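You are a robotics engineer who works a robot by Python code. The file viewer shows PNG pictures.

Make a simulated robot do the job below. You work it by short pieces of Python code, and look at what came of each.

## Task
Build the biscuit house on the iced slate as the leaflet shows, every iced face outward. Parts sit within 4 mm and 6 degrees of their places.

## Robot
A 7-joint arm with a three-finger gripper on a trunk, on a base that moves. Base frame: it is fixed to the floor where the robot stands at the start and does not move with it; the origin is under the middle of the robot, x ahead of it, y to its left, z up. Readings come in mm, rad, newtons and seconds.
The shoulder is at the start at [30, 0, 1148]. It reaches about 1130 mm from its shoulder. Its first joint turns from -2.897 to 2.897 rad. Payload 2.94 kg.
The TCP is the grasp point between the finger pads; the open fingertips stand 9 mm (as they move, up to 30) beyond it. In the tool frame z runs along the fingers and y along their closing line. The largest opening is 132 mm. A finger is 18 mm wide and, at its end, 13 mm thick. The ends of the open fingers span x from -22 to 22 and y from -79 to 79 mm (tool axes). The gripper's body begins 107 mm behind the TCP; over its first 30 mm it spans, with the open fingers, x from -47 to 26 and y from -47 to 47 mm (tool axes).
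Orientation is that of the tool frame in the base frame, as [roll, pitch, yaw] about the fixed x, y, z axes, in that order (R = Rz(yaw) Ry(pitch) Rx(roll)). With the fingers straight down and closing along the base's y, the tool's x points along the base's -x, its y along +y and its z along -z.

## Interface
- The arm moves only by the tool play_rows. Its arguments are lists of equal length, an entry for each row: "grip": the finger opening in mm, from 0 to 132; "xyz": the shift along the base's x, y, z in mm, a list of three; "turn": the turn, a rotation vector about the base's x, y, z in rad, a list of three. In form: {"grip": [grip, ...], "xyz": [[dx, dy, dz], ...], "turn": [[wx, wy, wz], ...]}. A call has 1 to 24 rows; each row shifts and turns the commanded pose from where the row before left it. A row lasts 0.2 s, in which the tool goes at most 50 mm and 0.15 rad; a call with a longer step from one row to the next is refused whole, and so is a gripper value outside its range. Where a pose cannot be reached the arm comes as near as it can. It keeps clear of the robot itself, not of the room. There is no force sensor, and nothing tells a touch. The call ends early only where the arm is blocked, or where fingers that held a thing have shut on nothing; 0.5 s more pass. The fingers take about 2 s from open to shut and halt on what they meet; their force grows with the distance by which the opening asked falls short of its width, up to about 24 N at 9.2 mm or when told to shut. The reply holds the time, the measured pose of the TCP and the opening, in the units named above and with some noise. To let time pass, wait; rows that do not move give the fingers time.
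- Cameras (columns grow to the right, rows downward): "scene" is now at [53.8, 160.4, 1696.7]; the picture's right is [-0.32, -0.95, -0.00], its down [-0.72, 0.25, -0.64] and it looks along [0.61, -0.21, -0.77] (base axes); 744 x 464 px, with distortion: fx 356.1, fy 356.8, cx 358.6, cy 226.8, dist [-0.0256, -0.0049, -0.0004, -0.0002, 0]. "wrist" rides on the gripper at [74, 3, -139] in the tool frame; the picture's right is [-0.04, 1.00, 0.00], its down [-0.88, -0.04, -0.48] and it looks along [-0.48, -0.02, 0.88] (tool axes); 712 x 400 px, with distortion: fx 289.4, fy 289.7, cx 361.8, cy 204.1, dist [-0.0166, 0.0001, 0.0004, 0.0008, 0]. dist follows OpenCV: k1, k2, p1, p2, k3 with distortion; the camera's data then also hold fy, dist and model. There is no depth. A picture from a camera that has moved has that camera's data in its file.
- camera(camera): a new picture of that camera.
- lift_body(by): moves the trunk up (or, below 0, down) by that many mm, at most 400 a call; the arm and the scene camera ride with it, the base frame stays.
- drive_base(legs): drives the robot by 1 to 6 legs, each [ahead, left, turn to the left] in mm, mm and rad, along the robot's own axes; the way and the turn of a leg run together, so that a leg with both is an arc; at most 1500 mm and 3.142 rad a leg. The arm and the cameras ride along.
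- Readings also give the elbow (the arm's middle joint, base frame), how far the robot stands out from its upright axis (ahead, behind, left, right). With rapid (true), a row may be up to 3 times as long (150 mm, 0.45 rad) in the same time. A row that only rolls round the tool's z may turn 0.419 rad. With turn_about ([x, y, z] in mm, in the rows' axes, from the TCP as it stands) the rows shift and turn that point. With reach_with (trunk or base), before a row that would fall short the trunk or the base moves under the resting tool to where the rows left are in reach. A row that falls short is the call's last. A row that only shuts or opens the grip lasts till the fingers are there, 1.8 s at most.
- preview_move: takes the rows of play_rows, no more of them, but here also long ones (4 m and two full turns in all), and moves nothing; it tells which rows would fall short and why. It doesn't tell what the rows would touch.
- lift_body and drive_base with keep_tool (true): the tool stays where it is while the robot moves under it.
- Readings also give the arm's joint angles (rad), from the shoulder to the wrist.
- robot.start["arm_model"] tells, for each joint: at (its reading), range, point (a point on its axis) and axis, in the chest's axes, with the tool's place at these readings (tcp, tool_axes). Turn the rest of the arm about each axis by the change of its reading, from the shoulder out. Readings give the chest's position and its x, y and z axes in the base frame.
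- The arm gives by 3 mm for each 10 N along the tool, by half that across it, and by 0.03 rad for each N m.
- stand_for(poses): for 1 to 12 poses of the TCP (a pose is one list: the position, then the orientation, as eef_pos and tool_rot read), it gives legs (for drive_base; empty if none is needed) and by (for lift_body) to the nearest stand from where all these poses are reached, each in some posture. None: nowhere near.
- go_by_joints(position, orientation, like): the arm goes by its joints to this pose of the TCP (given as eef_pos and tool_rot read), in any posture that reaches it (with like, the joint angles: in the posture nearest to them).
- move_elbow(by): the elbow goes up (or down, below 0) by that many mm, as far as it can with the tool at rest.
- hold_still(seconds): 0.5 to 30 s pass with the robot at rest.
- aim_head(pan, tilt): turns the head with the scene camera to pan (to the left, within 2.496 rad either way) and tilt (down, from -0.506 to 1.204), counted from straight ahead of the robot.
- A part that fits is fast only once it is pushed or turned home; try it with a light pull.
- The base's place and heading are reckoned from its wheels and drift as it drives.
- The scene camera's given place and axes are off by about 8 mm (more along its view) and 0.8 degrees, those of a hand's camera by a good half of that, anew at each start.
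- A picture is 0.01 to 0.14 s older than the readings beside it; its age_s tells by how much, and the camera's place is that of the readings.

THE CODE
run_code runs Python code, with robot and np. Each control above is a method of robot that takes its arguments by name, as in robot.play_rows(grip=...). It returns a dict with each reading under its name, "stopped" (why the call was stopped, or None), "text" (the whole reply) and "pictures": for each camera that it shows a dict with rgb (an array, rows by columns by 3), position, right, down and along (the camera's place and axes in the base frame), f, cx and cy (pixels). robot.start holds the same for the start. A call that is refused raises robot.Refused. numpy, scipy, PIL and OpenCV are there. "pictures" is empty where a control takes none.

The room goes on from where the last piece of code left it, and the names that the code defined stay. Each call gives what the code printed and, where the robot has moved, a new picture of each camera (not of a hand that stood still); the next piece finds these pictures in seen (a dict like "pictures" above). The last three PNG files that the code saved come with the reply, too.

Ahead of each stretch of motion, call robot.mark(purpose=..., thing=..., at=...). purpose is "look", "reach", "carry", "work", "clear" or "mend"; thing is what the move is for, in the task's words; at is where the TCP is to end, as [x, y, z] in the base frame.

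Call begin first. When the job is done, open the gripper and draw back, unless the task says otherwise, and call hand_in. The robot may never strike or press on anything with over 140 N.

Request:
begin()

```text
The code runs in /workdir/runs/start0.
clock: 0.0
eef_pos: [370.7, -379.9, 1146.0]
tool_rot: [3.14, -0.002, 3.14]
finger_gap: 132.0
joint angles: [0.843, -0.138, 0.637, 1.492, 0.002, 1.15, -0.843]
elbow: [105.8, -83.6, 1547.8]
trunk travel left (down, up): [-212.0, 328.0]
robot x, y, heading: [2.3, -2.1, 0.0]
stands out: [432.0, 270.0, 272.0, 468.0]
chest position: [1.9, -2.4, 1147.9]
chest axes: [[1.0, 0.0, -0.0026], [0.0, 1.0, 0.0014], [0.0026, -0.0014, 1.0]]
head pan, tilt: [-0.33, 0.869]
at 0 s; pictures: scene, wrist
```

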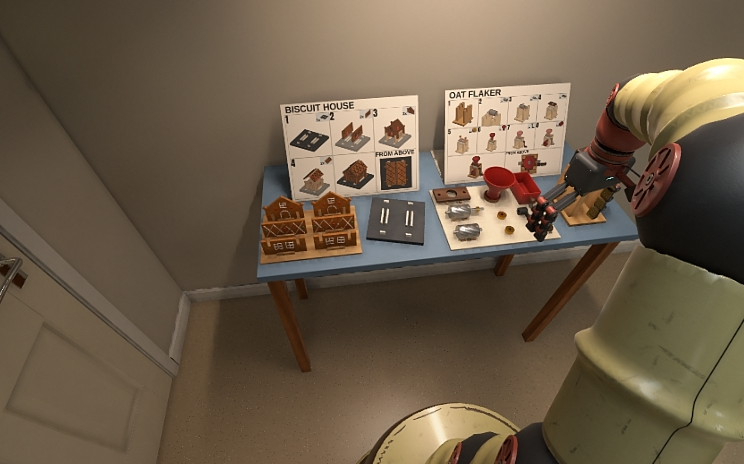

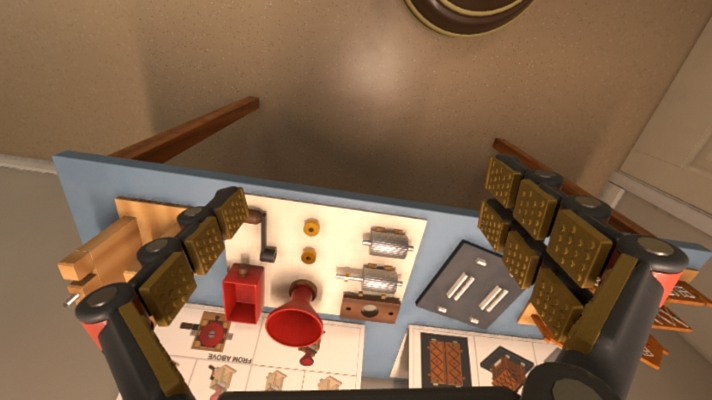

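```python
import cv2, numpy as np
from PIL import Image
s=robot.start
print(s.keys())
print(s['arm_model'])
p=s['pictures']['scene']
print({k:v for k,v in p.items() if k!='rgb'})
print({k:v for k,v in s['pictures']['wrist'].items() if k!='rgb'})
def crop(p,x0,y0,x1,y1,sc,name):
    im=p['rgb'] if isinstance(p,dict) else p
    c=cv2.resize(im[y0:y1,x0:x1],None,fx=sc,fy=sc,interpolation=cv2.INTER_CUBIC)
    Image.fromarray(c).save(name)
crop(p,270,85,430,205,7,'a.png')
crop(p,250,180,440,285,6,'b.png')
```

```text
dict_keys(['stopped', 'text', 'clock', 'eef_pos', 'tool_rot', 'finger_gap', 'joint angles', 'elbow', 'trunk travel left (down, up)', 'robot x, y, heading', 'stands out', 'chest position', 'chest axes', 'head pan, tilt', 'pictures', 'arm_model'])
{'at': [0.84212, -0.1384, 0.63652, 1.49173, 0.00087, 1.15035, -0.84247], 'range': [[-2.86234, 2.86234], [-1.46608, 2.05949], [-0.45379, 1.65806], [0.03491, 2.56563], [-2.86234, 2.86234], [-2.00713, 2.00713], [-3.00197, 3.00197]], 'point': [[27.5, 1.3, -176.9], [27.0, 1.6, 1.1], [5.9, 24.9, 222.5], [100.9, -81.8, 399.5], [192.6, -184.5, 384.1], [363.6, -376.0, 270.6], [363.9, -376.1, 200.6]], 'axis': [[0.0026, -0.0014, -1.0], [0.7461, 0.6659, 0.001], [0.7461, 0.6659, 0.001], [0.7461, 0.6659, 0.001], [0.6093, -0.6821, -0.4044], [0.7463, 0.6656, 0.0018], [0.0041, -0.0018, -1.0]], 'slides': [False, False, False, False, False, False, False], 'tcp': [364.7, -376.4, 2.6], 'tool_axes': [[-1.0, 0.0, -0.0041], [0.0, 1.0, -0.0018], [0.0041, -0.0018, -1.0]]}
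{'position': array([  53.8,  160.4, 1696.7]), 'right': array([-3.245e-01, -9.459e-01, -4.000e-04]), 'down': array([-0.7236,  0.2486, -0.6439]), 'along': array([ 0.6091, -0.2086, -0.7651]), 'f': 356.1, 'cx': 358.6, 'cy': 226.8, 'fy': 356.8, 'dist': array([-0.0256, -0.0049, -0.0004, -0.0002,  0.    ]), 'model': 'radial', 'age_s': 0.02}
{'position': array([ 297.2, -376.7, 1284.2]), 'right': array([ 4.430e-02,  9.991e-01, -3.000e-04]), 'down': array([ 0.8793, -0.0389,  0.4747]), 'along': array([ 0.4743, -0.0212, -0.8801]), 'f': 289.4, 'cx': 361.8, 'cy': 204.1, 'fy': 289.7, 'dist': array([-0.0166,  0.0001,  0.0004,  0.0008,  0.    ]), 'model': 'radial', 'age_s': 0.017}
at 0 s; pictures: a.png, b.png
```

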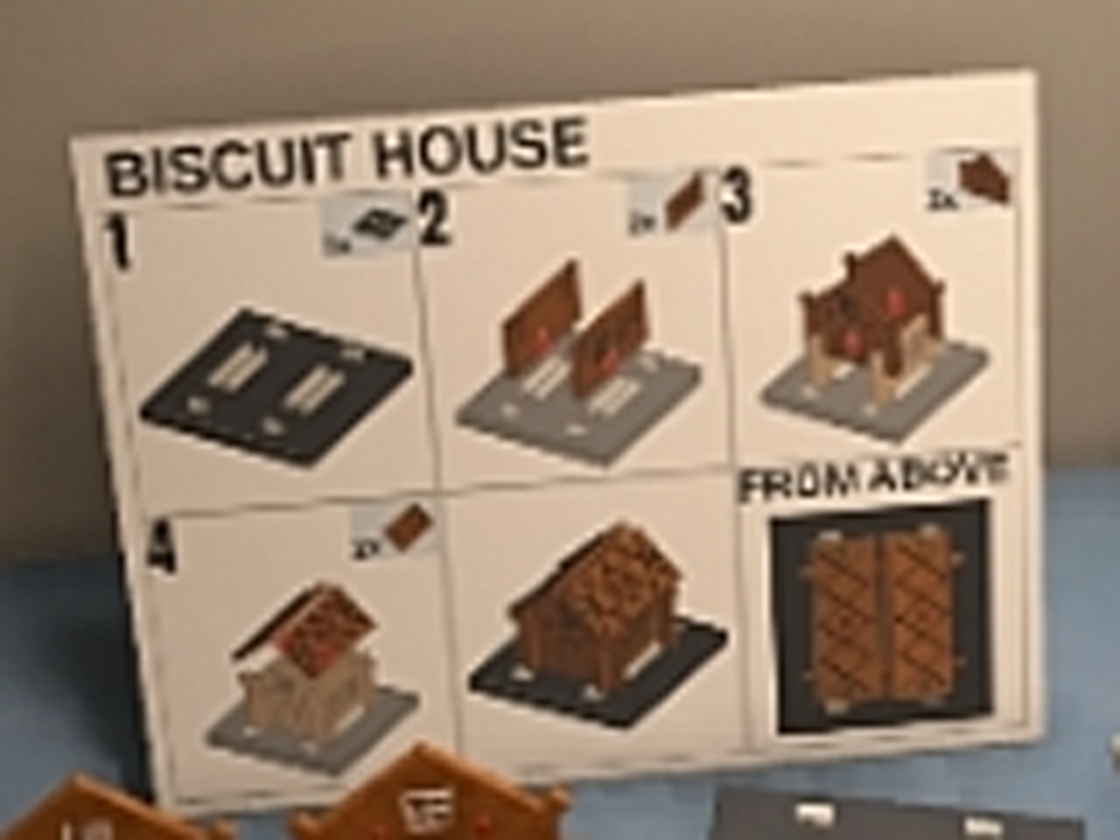

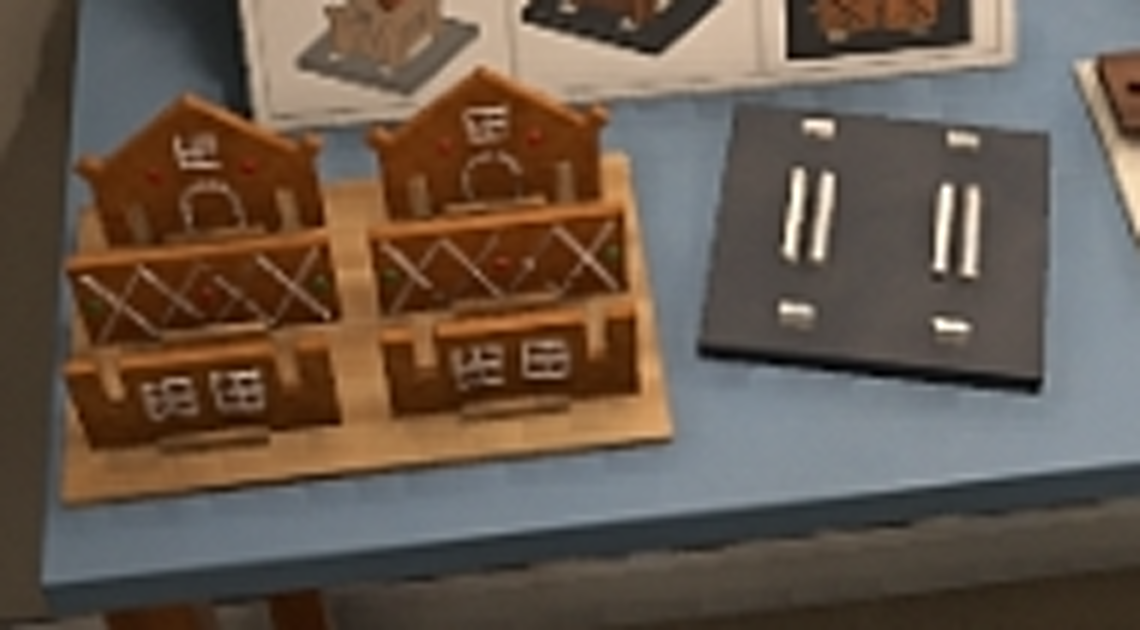

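```python
from scipy.spatial.transform import Rotation as Rot
from scipy.optimize import least_squares
np.set_printoptions(precision=2,suppress=True,linewidth=160)
def K(p): return np.array([[p['f'],0,p['cx']],[0,p.get('fy',p['f']),p['cy']],[0,0,1.]])
def Rc(p):
    R=np.array([p['right'],p['down'],p['along']]).T
    u,_,vt=np.linalg.svd(R); return u@vt
def ray(p,u,v):
    n=cv2.undistortPoints(np.array([[[u,v]]],float),K(p),np.array(p['dist'],float))[0,0]
    d=Rc(p)@np.array([n[0],n[1],1]); return np.array(p['position'],float),d/np.linalg.norm(d)
def onz(p,u,v,z):
    o,d=ray(p,u,v); return o+d*(z-o[2])/d[2]
def proj(p,X):
    X=np.atleast_2d(np.array(X,float)); Xc=(X-p['position'])@Rc(p)
    return cv2.projectPoints(Xc,np.zeros(3),np.zeros(3),K(p),np.array(p['dist'],float))[0][:,0]
def tri(obs):
    A=np.zeros((3,3));b=np.zeros(3)
    for p,u,v in obs:
        o,d=ray(p,u,v);M=np.eye(3)-np.outer(d,d);A+=M;b+=M@o
    X=np.linalg.solve(A,b)
    return X,[np.round(proj(p,X)[0]-[u,v],1) for p,u,v in obs]
def shot(cam,n=6):
    ims=[];ps=[]
    for i in range(n):
        r=robot.camera(camera=cam);q=r['pictures'][cam];ims.append(q['rgb'].astype(float));ps.append((q,r))
    q=dict(ps[-1][0]);q['rgb']=np.clip(np.mean(ims,0)+.5,0,255).astype(np.uint8)
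    for k in ['position','right','down','along']: q[k]=np.mean([a[0][k] for a in ps],0)
    q['r']={k:v for k,v in ps[-1][1].items() if k!='pictures'}
    return q
S0=shot('scene');W0=shot('wrist')
print(S0['r'])
crop(S0,270,85,430,205,7,'a.png')
crop(W0,400,220,560,400,6,'b.png')
crop(S0,350,185,440,255,12,'c.png')
```

```text
{'stopped': None, 'text': 'taken', 'taken': ''}
at 0 s; pictures: a.png, b.png, c.png
```

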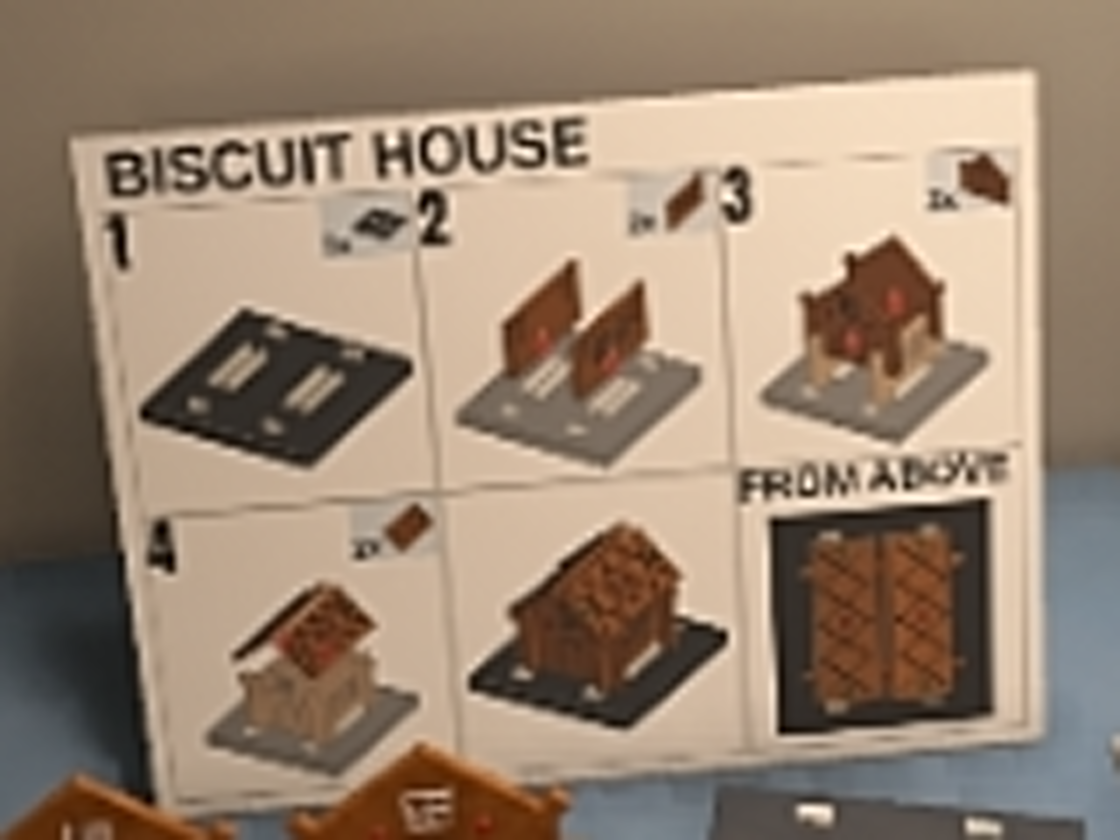

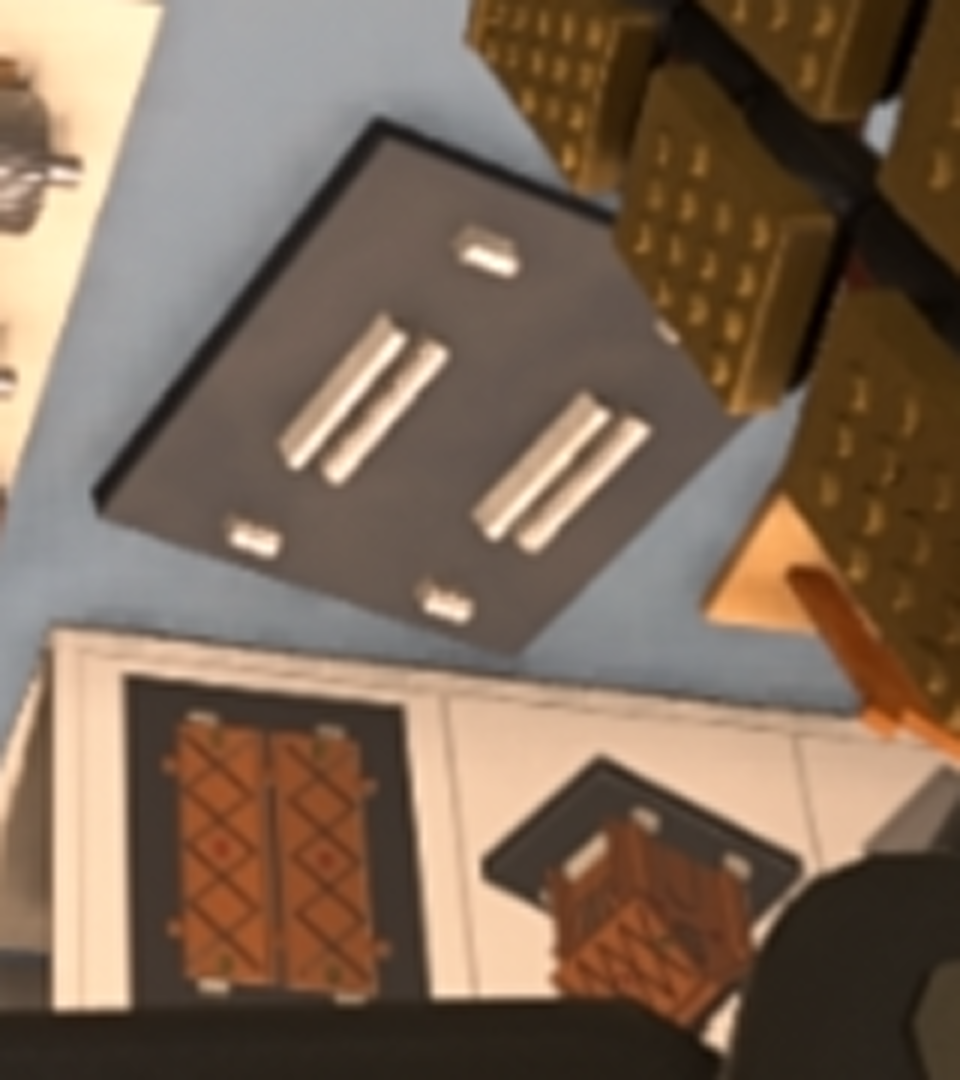

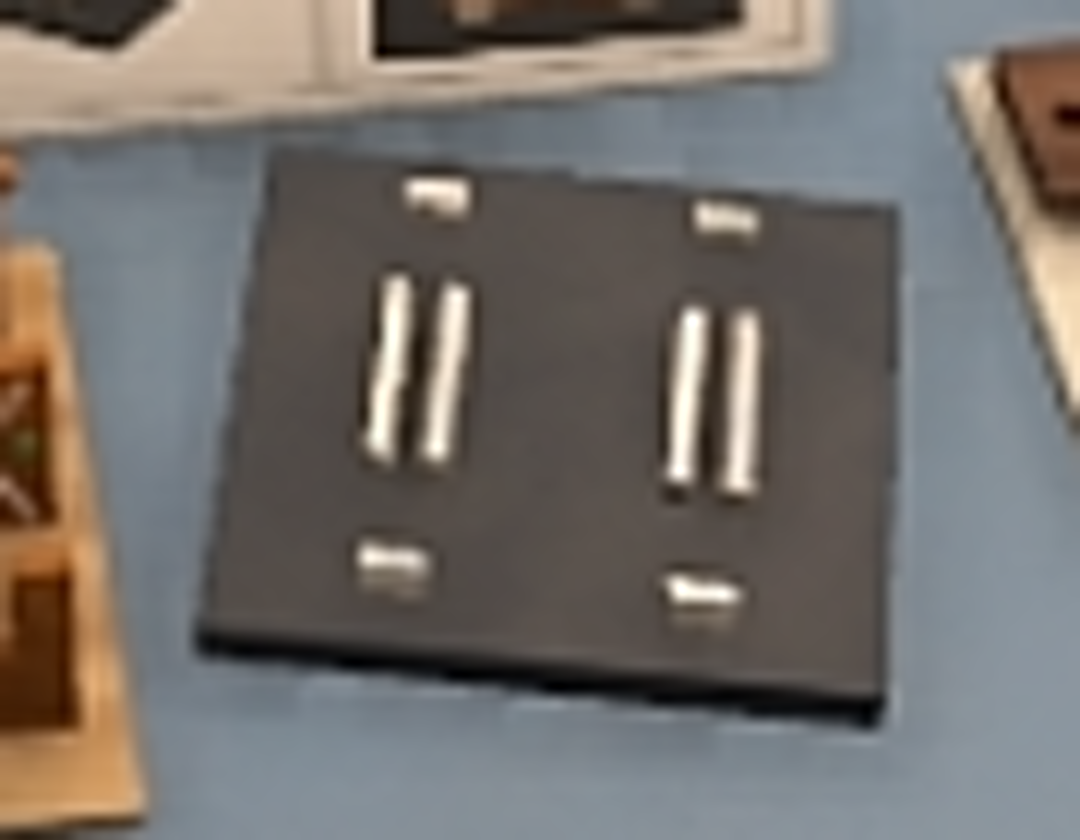

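```python
def uc(x0,y0,sc): return lambda x,y:(x0+(x+.5)/sc-.5,y0+(y+.5)/sc-.5)
fs=uc(350,185,12);fw=uc(400,220,6)
pairs={'near right':((886,695),(388,137)),'far right':((902,207),(102,512)),'far left':((272,147),(515,657)),
'stop NR':((703,590),(490,262)),'stop FR':((727,215),(256,543)),'stop FL':((437,190),(447,608)),
'railRR near':((738,487),(393,336)),'railRR far':((745,315),(296,465))}
for k,(a,b) in pairs.items():
    print(k,*tri([(S0,*fs(*a)),(W0,*fw(*b))]))
crop(S0,255,185,365,270,10,'a.png')
crop(W0,620,230,712,400,6,'b.png')
```

```text
near right [ 586.8  -218.18  887.52] [array([-0.3, -1.3]), array([ 0. , -2.3])]
far right [ 728.55 -291.27  890.26] [array([ 0. , -0.8]), array([ 0.2, -1.4])]
far left [ 810.63 -145.35  883.7 ] [array([ 0. , -1.2]), array([ 0.2, -1.9])]
stop NR [ 625.45 -186.81  895.59] [array([-0.2, -1.4]), array([ 0.1, -2.5])]
stop FR [ 736.06 -243.54  896.98] [array([ 0. , -1.1]), array([ 0.2, -1.8])]
stop FL [ 772.71 -177.2   893.47] [array([ 0. , -1.2]), array([ 0.2, -2. ])]
railRR near [ 654.51 -209.75  892.88] [array([-0.1, -1.4]), array([ 0.1, -2.4])]
railRR far [ 703.63 -233.94  895.69] [array([-0. , -1.2]), array([ 0.2, -2. ])]
at 0 s; pictures: a.png, b.png
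```

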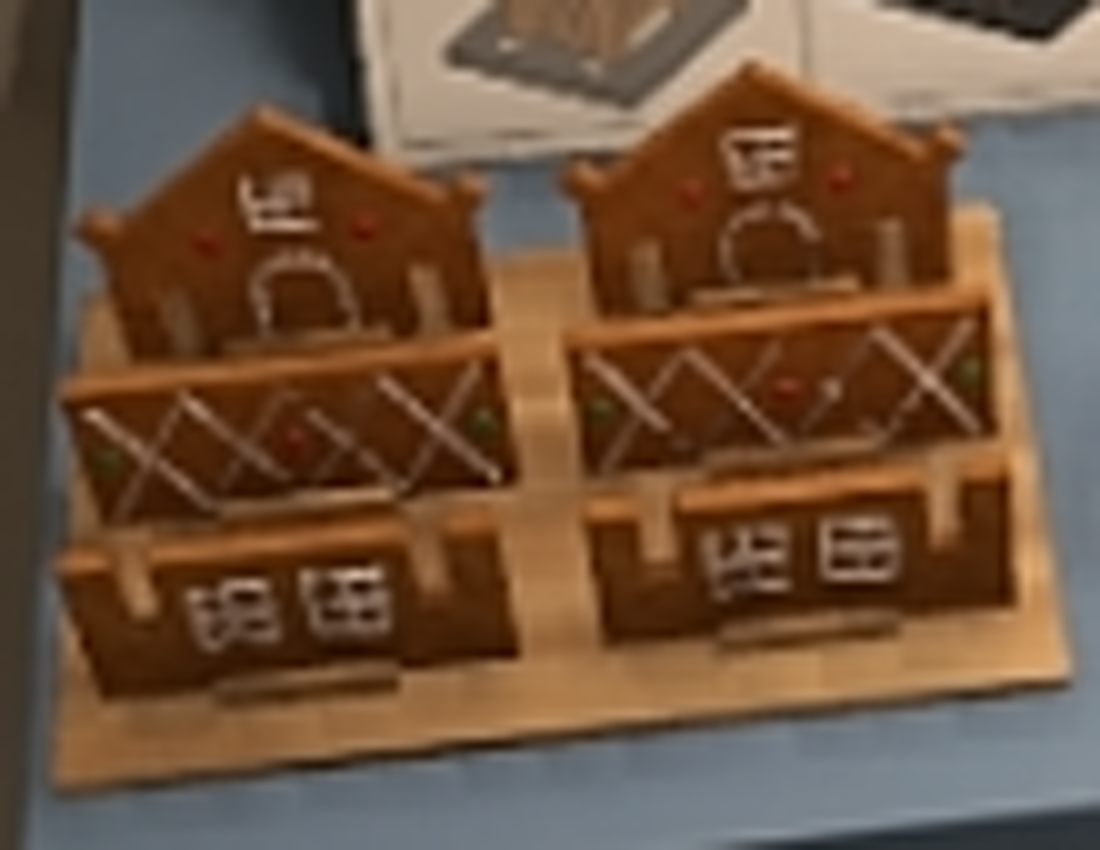

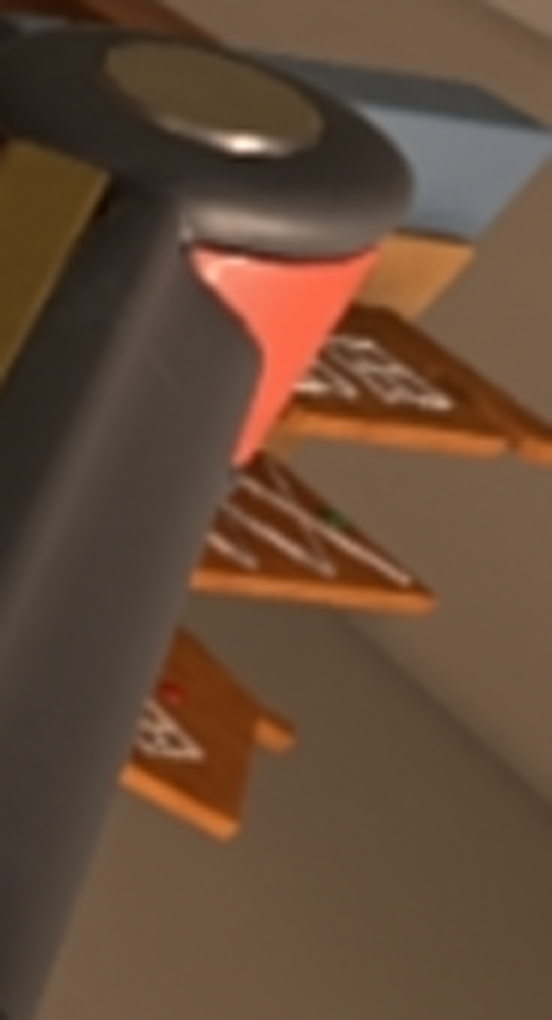

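```python
fs=uc(255,185,10);fw=uc(620,230,6)
for k,(a,b) in {'gable L apex':((262,107),(232,828)),'roof L top-left':((62,392),(435,600)),'rack NL':((52,785),(473,250)),'gable L ear':((85,222),(290,738))}.items():
    print(k,*tri([(S0,*fs(*a)),(W0,*fw(*b))]))
for k,a in {'rack NL':(52,785),'rack NR':(1072,678),'rack FR':(995,203),'wallL bl':(105,698),'wallL br':(520,657),'wallR bl':(607,645),'wallR br':(1015,605),'roofL br':(518,483),'roofR bl':(592,477),'roofR br':(995,437),'gabR br':(950,283),'gabL br':(493,328),'gabR bl':(598,317)}.items():
    print(k,onz(S0,*fs(*a),881))
print('table',onz(S0,257,277,876),onz(S0,637,234,876),onz(S0,264,166,876))
print('leaflet',onz(S0,292,201,876),onz(S0,419,191,876))
fs2=uc(350,185,12)
for a in [(886,695),(902,207),(272,147),(196,622)]: print(onz(S0,*fs2(*a),887))
```

```text
gable L apex [819.89 135.41 971.96] [array([ 0. , -1.1]), array([-0.1, -1.8])]
roof L top-left [768.72 209.54 933.17] [array([-0.1, -1.7]), array([-0.2, -2.8])]
rack NL [683.06 239.32 871.81] [array([-0.3, -2.2]), array([-0.2, -3.4])]
gable L ear [831.52 192.44 934.67] [array([-0. , -1.7]), array([-0.2, -2.8])]
rack NL [668.3 238.8 881. ]
rack NR [611.29 -39.89 881.  ]
rack FR [793.38 -77.77 881.  ]
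wallL bl [693.02 220.02 881.  ]
wallL br [669.06 105.91 881.  ]
wallR bl [665.15  81.47 881.  ]
wallR br [640.95 -32.92 881.  ]
roofL br [731.28  91.49 881.  ]
roofR bl [726.4   70.23 881.  ]
roofR br [702.28 -47.35 881.  ]
gabR br [765.59 -53.81 881.  ]
gabL br [793.42  84.38 881.  ]
gabR bl [787.33  52.8  881.  ]
table [629.02 253.43 876.  ] [ 407.34 -848.05  876.  ] [1080.06  161.37  876.  ]
leaflet [878.84 103.79 876.  ] [ 788.   -301.41  876.  ]
[ 582.63 -217.1   887.  ]
[ 728.05 -291.49  887.  ]
[ 802.71 -142.18  887.  ]
[657.23 -68.6  887.  ]
at 0 s; pictures: none, as the robot has not moved
```

```python
R0=np.diag([-1.,1,-1])
def Rz(d): return Rot.from_euler('z',d,degrees=True).as_matrix()
def Rax(ax,d): ax=np.array(ax,float);return Rot.from_rotvec(ax/np.linalg.norm(ax)*np.radians(d)).as_matrix()
def Rt(psi,tilt=0): return Rz(psi)@Rax([0,1,0],tilt)@R0
def rpy(R): return Rot.from_matrix(R).as_euler('xyz')
def pose(p,R): return [float(x) for x in list(p)+list(rpy(R))]
P=[pose([655,24,940],Rt(78.6)),pose([684,163,940],Rt(-101.4)),pose([810,135,1060],Rt(-101.4)),pose([780,0,1060],Rt(78.6)),pose([729,-199,1060],Rt(63)),pose([676,-214,950],Rt(-27)),
 pose([745,150,1020],Rt(-11.4,-25)),pose([680,-200,990],Rt(63,25)),pose([705,-160,990],Rt(-117,25))]
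print(robot.stand_for(poses=P))
for q in P: print(robot.stand_for(poses=[q])['text'])
crop(W0,60,170,270,400,4,'a.png');crop(W0,460,140,700,400,4,'b.png')
```

```text
{'stopped': None, 'text': 'legs: [[150.0, 150.0, 0.0]]\nby: 0.0', 'legs': [[150.0, 150.0, 0.0]], 'by': 0.0, 'pictures': {}}
legs: []
by: 0.0
legs: []
by: 0.0
legs: [[150.0, 150.0, 0.0]]
by: 0.0
legs: [[150.0, 0.0, 0.0]]
by: -100.0
legs: [[75.0, -150.0, 0.0]]
by: 0.0
legs: []
by: 0.0
legs: []
by: 0.0
legs: [[75.0, 0.0, 0.0]]
by: -100.0
legs: []
by: 0.0
at 0 s; pictures: scene, wrist, a.png, b.png
```

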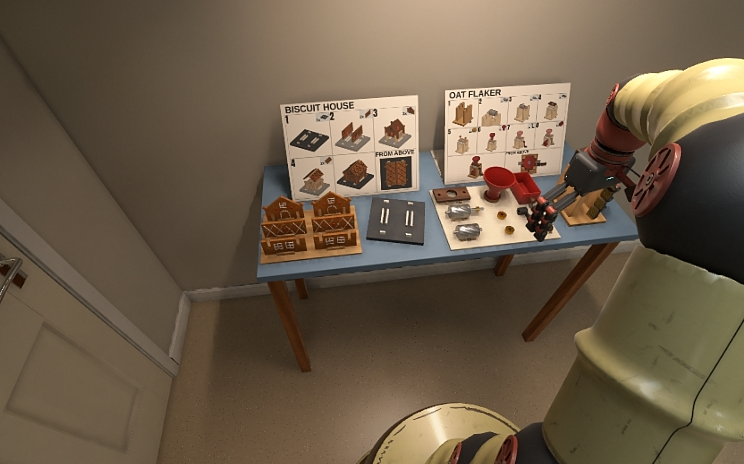

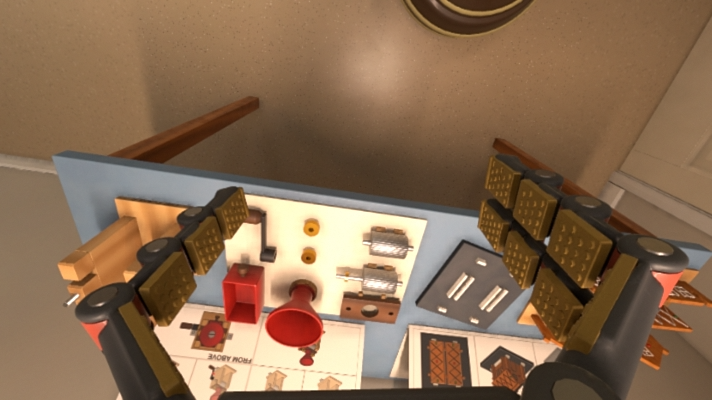

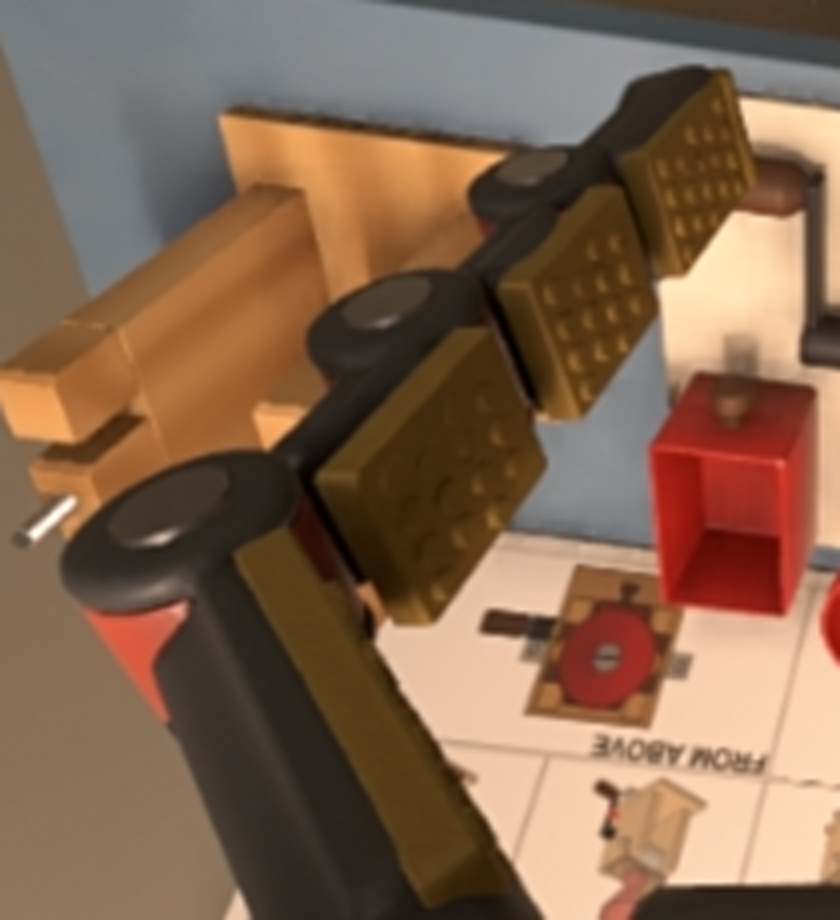

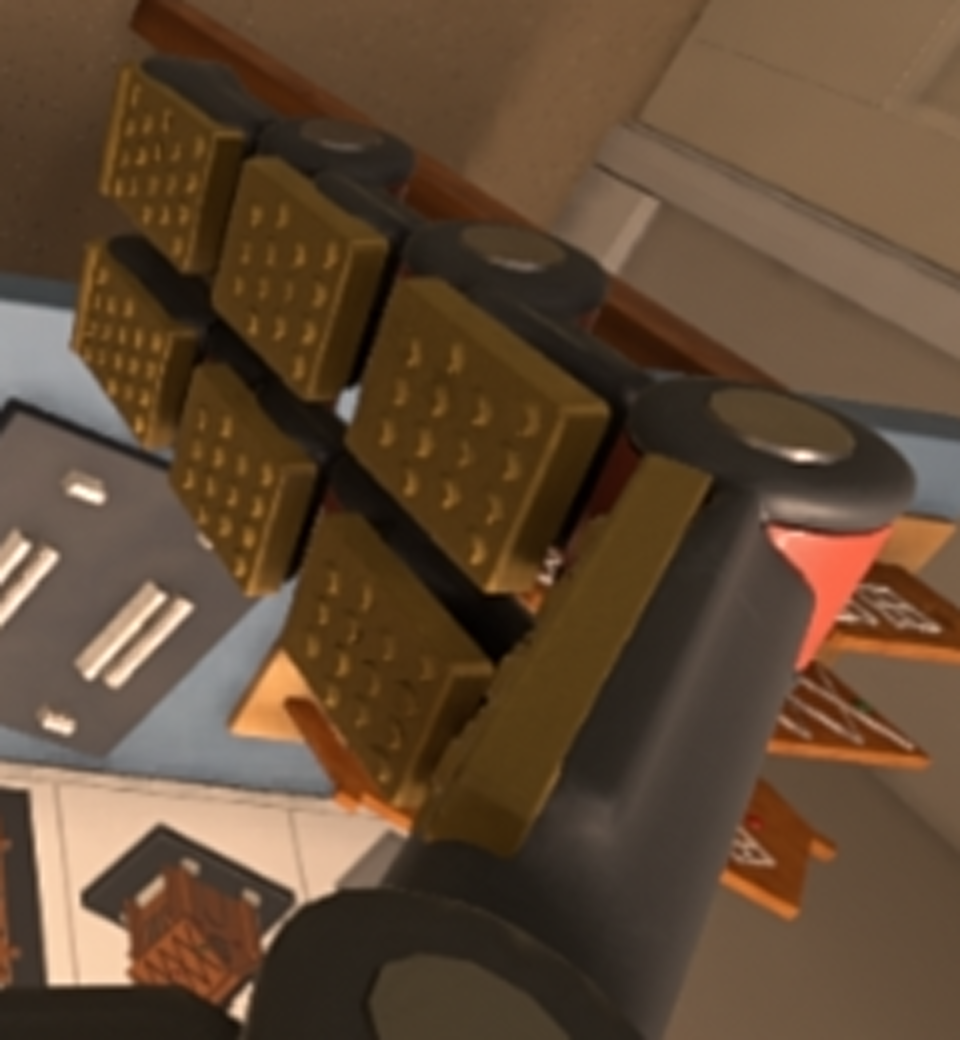

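```python
P2=[[q[0]-180]+q[1:] for q in P]
r=robot.stand_for(poses=P2);print(r['text'])
if r['legs']==[] :
    robot.mark(purpose='reach',thing='biscuit parts on the table',at=[551,-380,1146])
    r=robot.drive_base(legs=[[180,0,0]]);print(r['text'])
    S1=shot('scene');W1=shot('wrist');last=r
```

```text
legs: []
by: 0.0
clock: 3.1
eef_pos: [399.1, -379.2, 1145.5]
tool_rot: [3.14, -0.002, 3.14]
finger_gap: 132.0
joint angles: [0.841, -0.138, 0.635, 1.492, 0.0, 1.152, -0.843]
elbow: [133.3, -84.9, 1545.9]
trunk travel left (down, up): [-212.0, 328.0]
robot x, y, heading: [29.1, -0.2, 0.004]
stands out: [433.0, 285.0, 272.0, 468.0]
chest position: [29.7, -1.7, 1147.3]
chest axes: [[1.0, 0.0006, -0.0026], [-0.0005, 1.0, 0.0014], [0.0026, -0.0014, 1.0]]
head pan, tilt: [-0.33, 0.869]
stopped in leg 1: the robot was blocked (the scanner: something stands in the base's way); the commanded pose is now the measured one
at 3 s; pictures: scene, wrist
```

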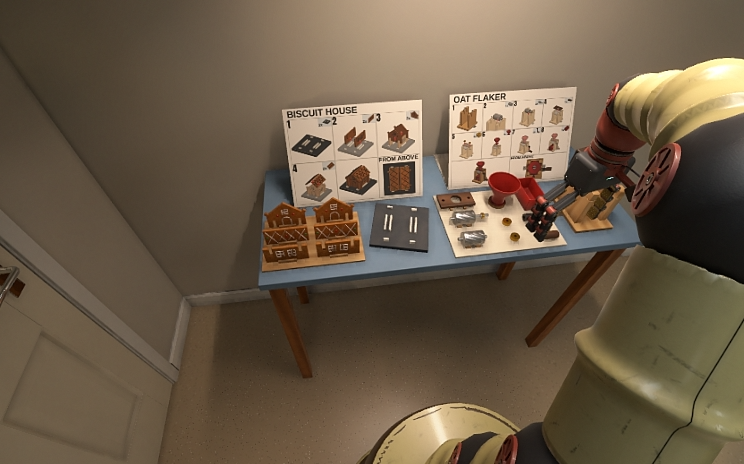

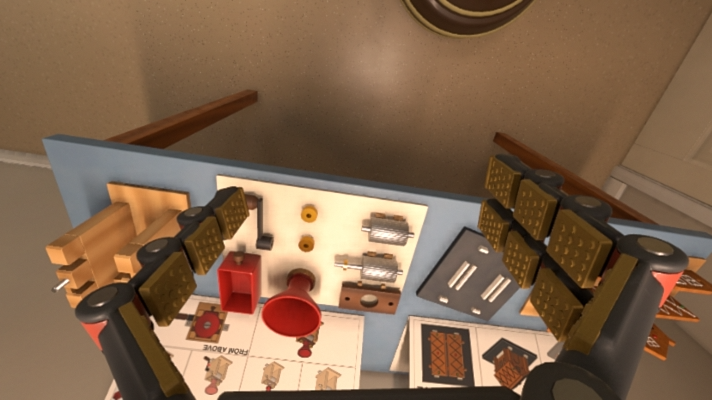

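```python
print('legs',onz(S1,307,377,0),onz(S1,529,345,0),onz(S1,303,302,0))
print('slate NR',onz(S1,428,250,887))
print('door',onz(S1,175,385,0),onz(S1,150,460,0),onz(S1,190,308,0))
def gam(im,g=0.6): return (255*(im/255.)**g).astype(np.uint8)
def draw(p,pts,im,col=(0,255,0)):
    q=proj(p,pts)
    for a in q:
        if abs(a).max()<3000: cv2.circle(im,(int(a[0]),int(a[1])),1,col,-1)
th=np.linspace(-2,2,60)
ring=np.c_[180+275*np.cos(th),275*np.sin(th),0*th]
a=gam(S1['rgb']).copy();draw(S1,ring,a);crop(a,150,250,660,464,2.5,'a.png')
b=gam(W1['rgb']).copy();draw(W1,ring,b);crop(b,200,0,712,230,2.5,'b.png')
```

```text
legs [653.86 217.03   0.  ] [ 445.49 -847.18    0.  ] [1036.44  145.56    0.  ]
slate NR [ 582.06 -217.51  887.  ]
door [810.77 800.26   0.  ] [533.56 906.17   0.  ] [1192.9   718.03    0.  ]
at 3 s; pictures: a.png, b.png
```

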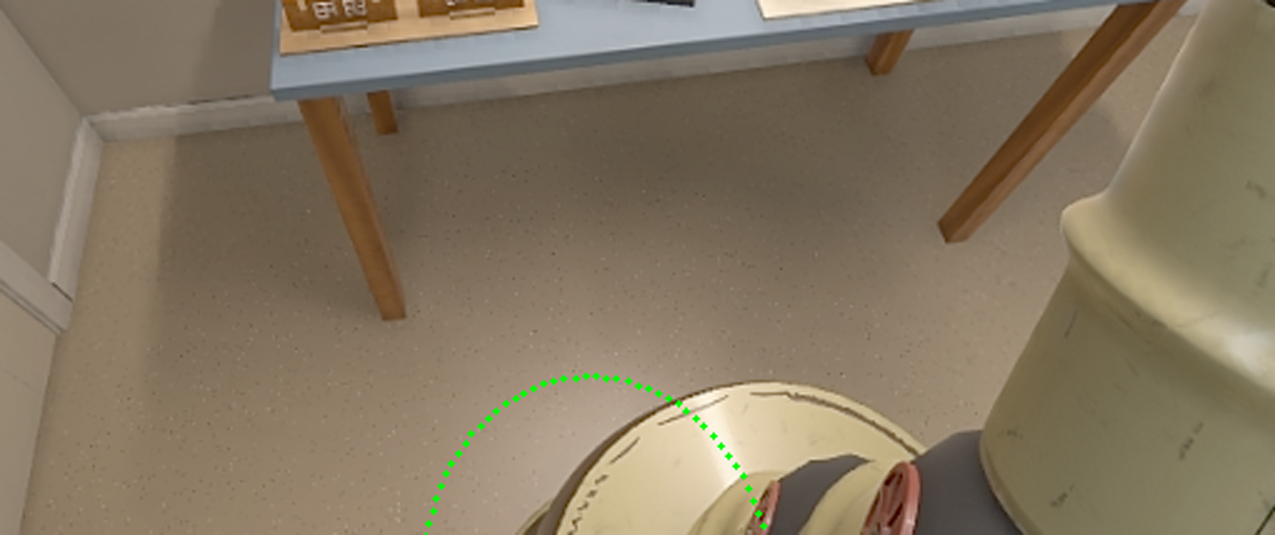

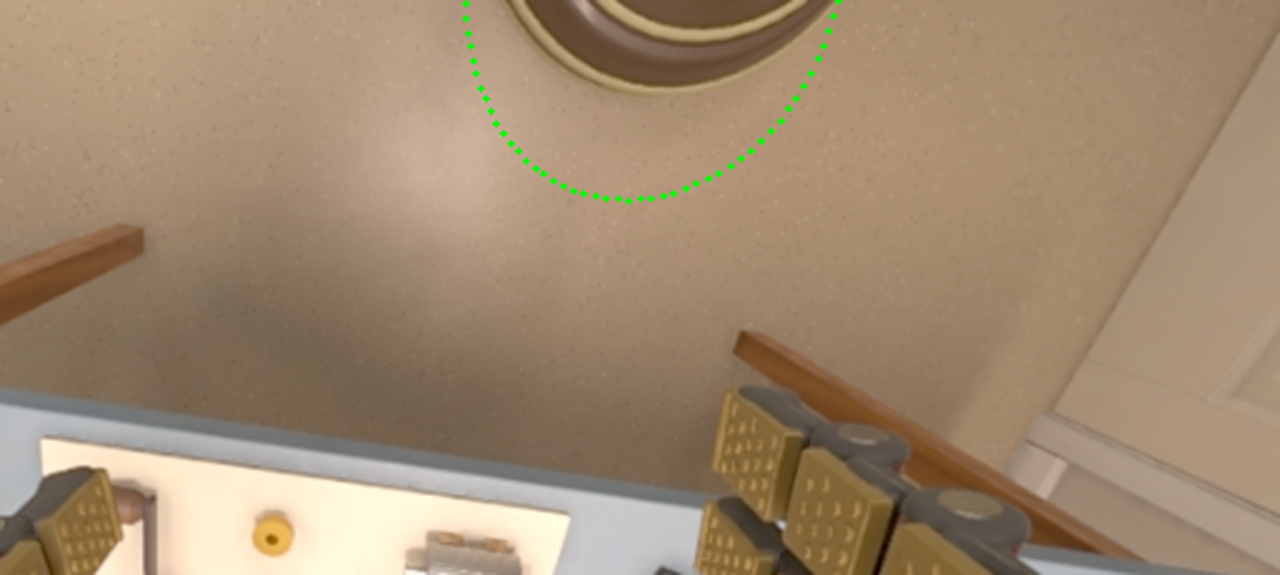

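```python
r=robot.stand_for(poses=P);print(r['text'])
if r['legs']:
    robot.mark(purpose='reach',thing='biscuit parts on the table',at=[549,-379,1146])
    r=robot.drive_base(legs=[[150,0,0]]);print(r['text'])
    S1=shot('scene');W1=shot('wrist');last=r
```

```text
legs: [[150.0, 75.0, 0.0]]
by: 0.0
clock: 5.5
eef_pos: [399.4, -379.7, 1146.2]
tool_rot: [3.14, -0.002, 3.14]
finger_gap: 132.0
joint angles: [0.841, -0.138, 0.635, 1.492, 0.0, 1.152, -0.843]
elbow: [135.1, -84.2, 1545.9]
trunk travel left (down, up): [-212.0, 328.0]
robot x, y, heading: [28.7, -2.5, 0.001]
stands out: [433.0, 285.0, 272.0, 468.0]
chest position: [32.7, -2.4, 1146.1]
chest axes: [[1.0, 0.0005, -0.0026], [-0.0005, 1.0, 0.0014], [0.0026, -0.0014, 1.0]]
head pan, tilt: [-0.33, 0.869]
stopped in leg 1: the robot was blocked (the scanner: something stands in the base's way); the commanded pose is now the measured one
at 5 s; pictures: scene, wrist
```

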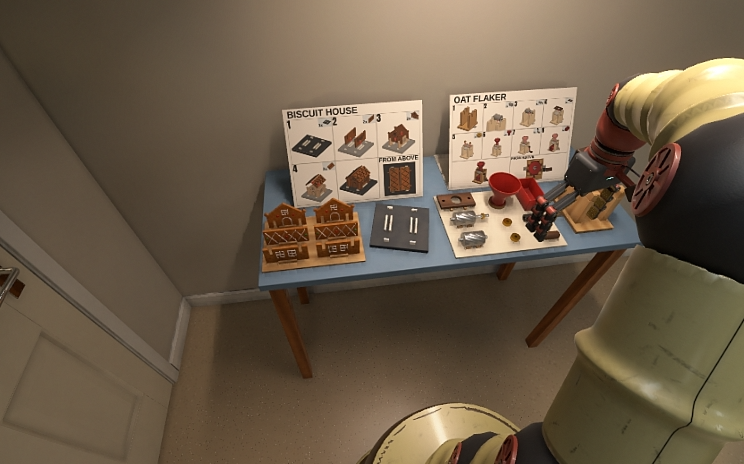

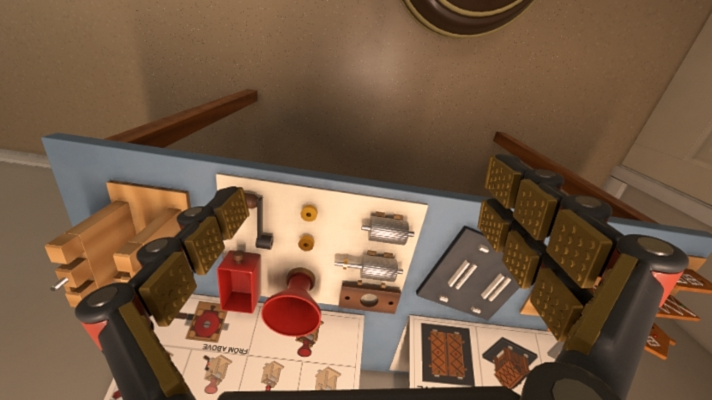

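```python
def Rof(r): return Rot.from_euler('xyz',r['tool_rot']).as_matrix()
def prev(wps,p=None,R=None,g=132):
    p=np.array(last['eef_pos']) if p is None else p;R=Rof(last) if R is None else R
    X=[];T=[]
    for q,Q in wps:
        X.append((np.array(q,float)-p).tolist());T.append(Rot.from_matrix(Q@R.T).as_rotvec().tolist());p=np.array(q,float);R=Q
    return robot.preview_move(grip=[g]*len(X),xyz=X,turn=T)
for q,Q in [([810,135,980],Rt(-101.4)),([820,135,1020],Rt(-101.4)),([820,135,1060],Rt(-101.4)),([790,0,1060],Rt(78.6)),([729,-199,1060],Rt(63)),([820,135,1060],Rt(78.6)),([820,135,980],Rt(78.6))]:
    print(q,prev([([660,0,1060],Q),(q,Q)])['text'],'\n')
```

```text
[810, 135, 980] every row is in reach 

[820, 135, 1020] every row is in reach 

[820, 135, 1060] every row is in reach 

[790, 0, 1060] every row is in reach 

[729, -199, 1060] every row is in reach 

[820, 135, 1060] every row is in reach 

[820, 135, 980] every row is in reach
at 5 s; pictures: scene, wrist
```

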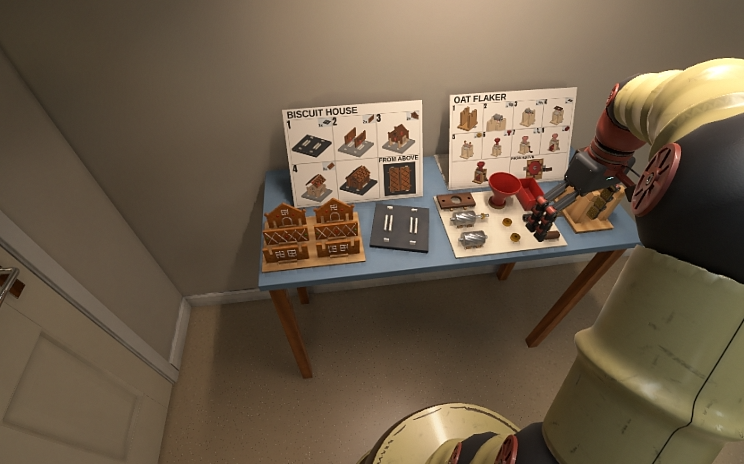

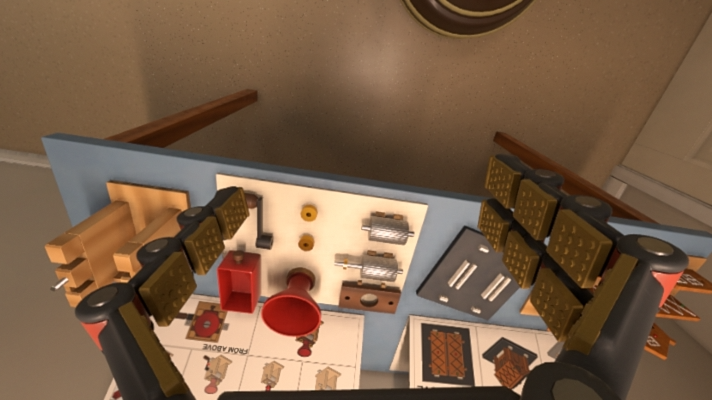

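```python
from scipy.spatial.transform import Slerp
from scipy.ndimage import gaussian_filter1d
cp=np.array([399.25,-379.45,1145.85]);cR=Rof(last);cg=132.
def plan(wps,v=40.,w=0.13,blend=0.0,ease=True):
    # wps: list of (pos,R,grip[,v]); returns sampled poses
    Ps=[cp]+[np.array(a[0],float) for a in wps];Rs=[cR]+[a[1] for a in wps];Gs=[cg]+[a[2] for a in wps]
    T=[0]
    for i,a in enumerate(wps):
        vv=a[3] if len(a)>3 else v
        T.append(T[-1]+max(np.linalg.norm(Ps[i+1]-Ps[i])/vv,Rot.from_matrix(Rs[i+1]@Rs[i].T).magnitude()/w,0.3))
    T=np.array(T);n=int(np.ceil(T[-1]+(1 if ease and T[-1]>1.5 else 0)))
    wt=np.ones(n)
    if ease and T[-1]>1.5: wt[0]=wt[-1]=0.5
    ts=np.minimum(np.cumsum(wt)/wt.sum()*T[-1],T[-1])
    tt=np.linspace(0,T[-1],2001);Pd=np.array([np.interp(tt,T,np.array(Ps)[:,k]) for k in range(3)]).T
    if blend>0:
        m=2000;E=np.vstack([2*Pd[0]-Pd[m:0:-1],Pd,2*Pd[-1]-Pd[-2:-m-2:-1]])
        Pd=gaussian_filter1d(E,blend/T[-1]*2000,axis=0)[m:m+2001]
    pos=np.array([np.interp(ts,tt,Pd[:,k]) for k in range(3)]).T;pos[-1]=Ps[-1]
    rs=Slerp(T,Rot.from_matrix(np.array(Rs)))(ts).as_matrix()
    gs=[Gs[min(np.searchsorted(T,t-1e-9),len(Gs)-1)] for t in ts]
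    return pos,rs,gs
def play(pos,rs,gs):
    global cp,cR,cg,last
    n=len(pos);k=int(np.ceil(n/24));idx=np.array_split(np.arange(n),k)
    for ii in idx:
        X=[];Tn=[];p=cp;R=cR
        for i in ii:
            X.append((pos[i]-p).tolist());Tn.append(Rot.from_matrix(rs[i]@R.T).as_rotvec().tolist());p=pos[i];R=rs[i]
        r=robot.play_rows(grip=[float(gs[i]) for i in ii],xyz=X,turn=Tn);last=r
        cp=np.array(p);cR=R;cg=gs[ii[-1]]
        if r['stopped']:
            print('STOPPED',r['text']);cp=np.array(r['eef_pos']);cR=Rof(r);raise RuntimeError('stopped')
    print('rows',n,'t',r['clock'],'cmd',cp,'err',np.array(r['eef_pos'])-cp,'roterr(deg)',np.degrees(Rot.from_matrix(Rof(r)@cR.T).as_rotvec()),'gap',r['finger_gap'],'q',r['joint angles'],'trunk',r['trunk travel left (down, up)'])
    return r
def go(wps,**k): return play(*plan(wps,**k))
def grip(g,n=1): return play([cp]*n,[cR]*n,[g]*n)
V={}
def look(name,n=6):
    q=shot('wrist',n);q['cp']=cp.copy();q['cR']=cR.copy();q['eef']=np.array(last['eef_pos']);q['R']=Rof(last);q['gap']=last['finger_gap'];V[name]=q;return q
look('w1')
robot.mark(purpose='reach',thing='first side wall biscuit',at=[655,24,935])
go([([625,-170,1015],Rt(0),132)],v=45)
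q=look('w2');crop(q,0,0,712,400,2,'a.png')
```

```text
rows 9 t 8.4 cmd [ 625. -170. 1015.] err [0.5 1.2 1.7] roterr(deg) [ 0.09  0.11 -0.09] gap 132.0 q [0.293, 0.134, 0.693, 1.353, 0.002, 0.958, -0.293] trunk [-212.0, 328.0]
at 8 s; pictures: scene, wrist, a.png
```

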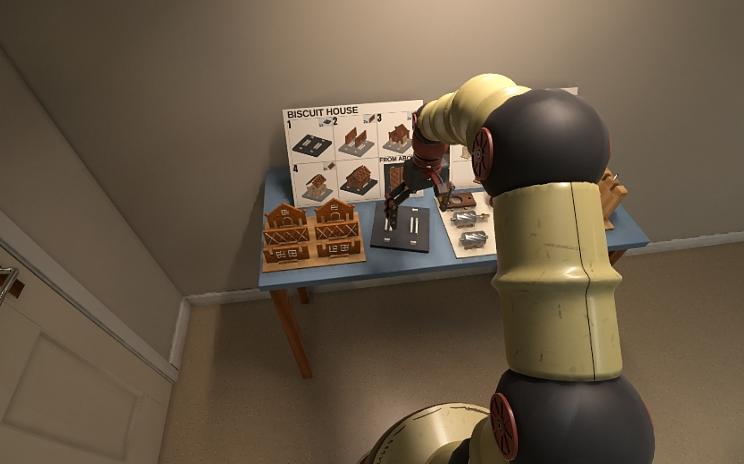

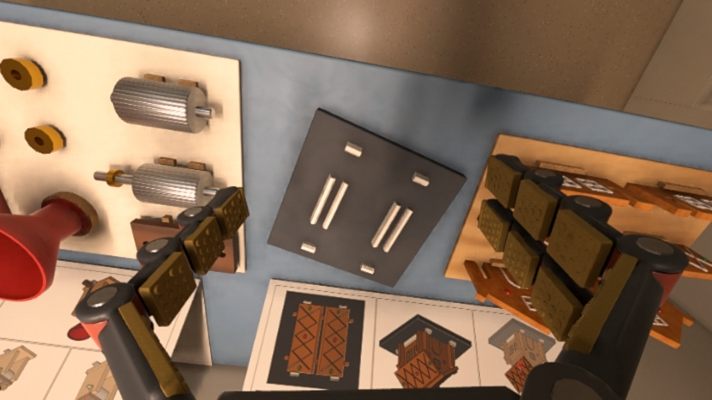

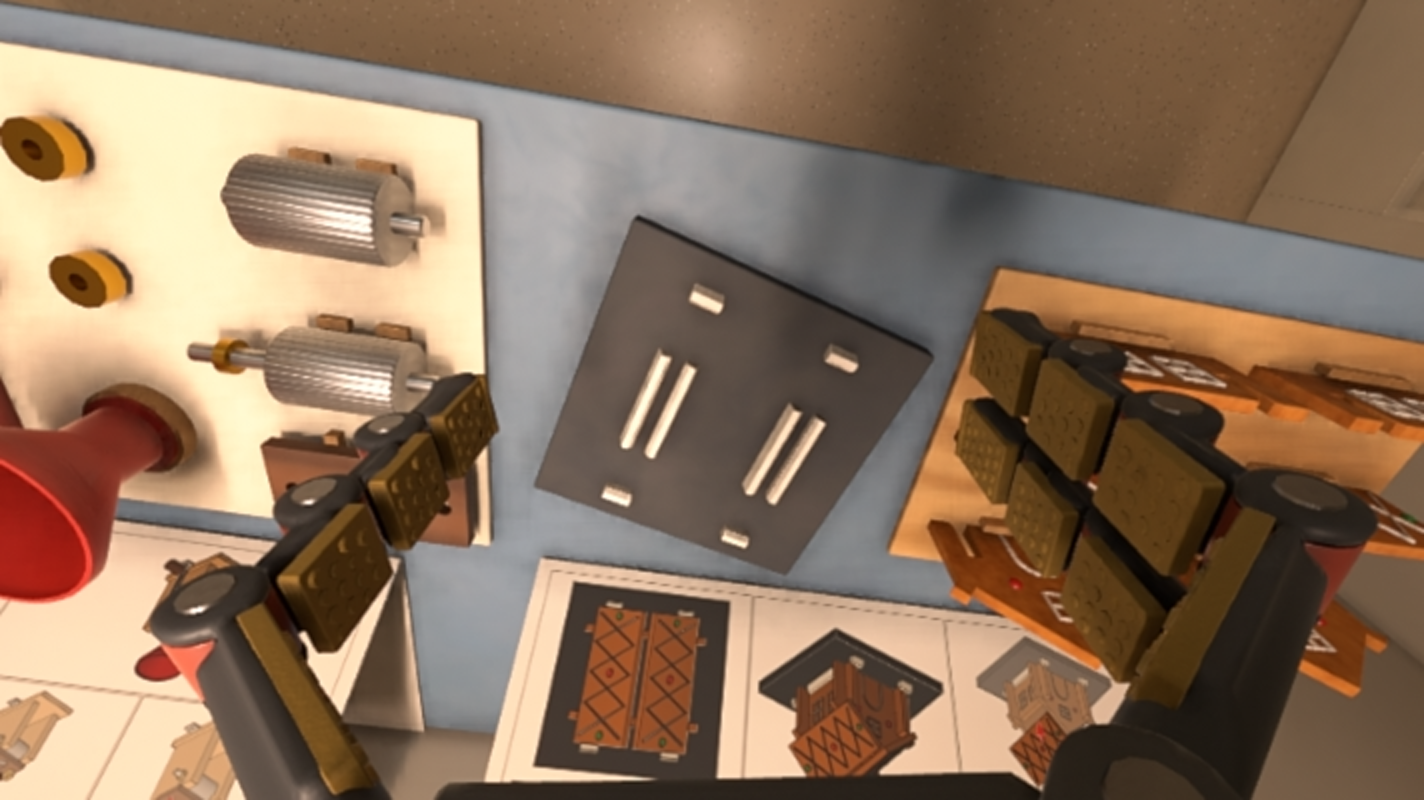

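```python
crop(V['w2'],260,100,475,295,5,'a.png')
im=np.ascontiguousarray(V['w2']['rgb'][275:400,255:570][::-1,::-1]);crop(im,0,0,315,125,5,'b.png')
go([([650,-60,1005],Rt(45),132)],v=45,w=0.14)
q=look('w3');crop(q,0,0,712,400,2,'c.png')
```

```text
rows 7 t 10.2 cmd [ 650.  -60. 1005.] err [-0.2  0.8 -0.2] roterr(deg) [-0.11 -0.1  -0.05] gap 132.0 q [0.101, 0.15, 0.693, 1.354, 0.0, 0.937, -0.885] trunk [-212.0, 328.0]
at 10 s; pictures: scene, wrist, a.png, b.png, c.png
```

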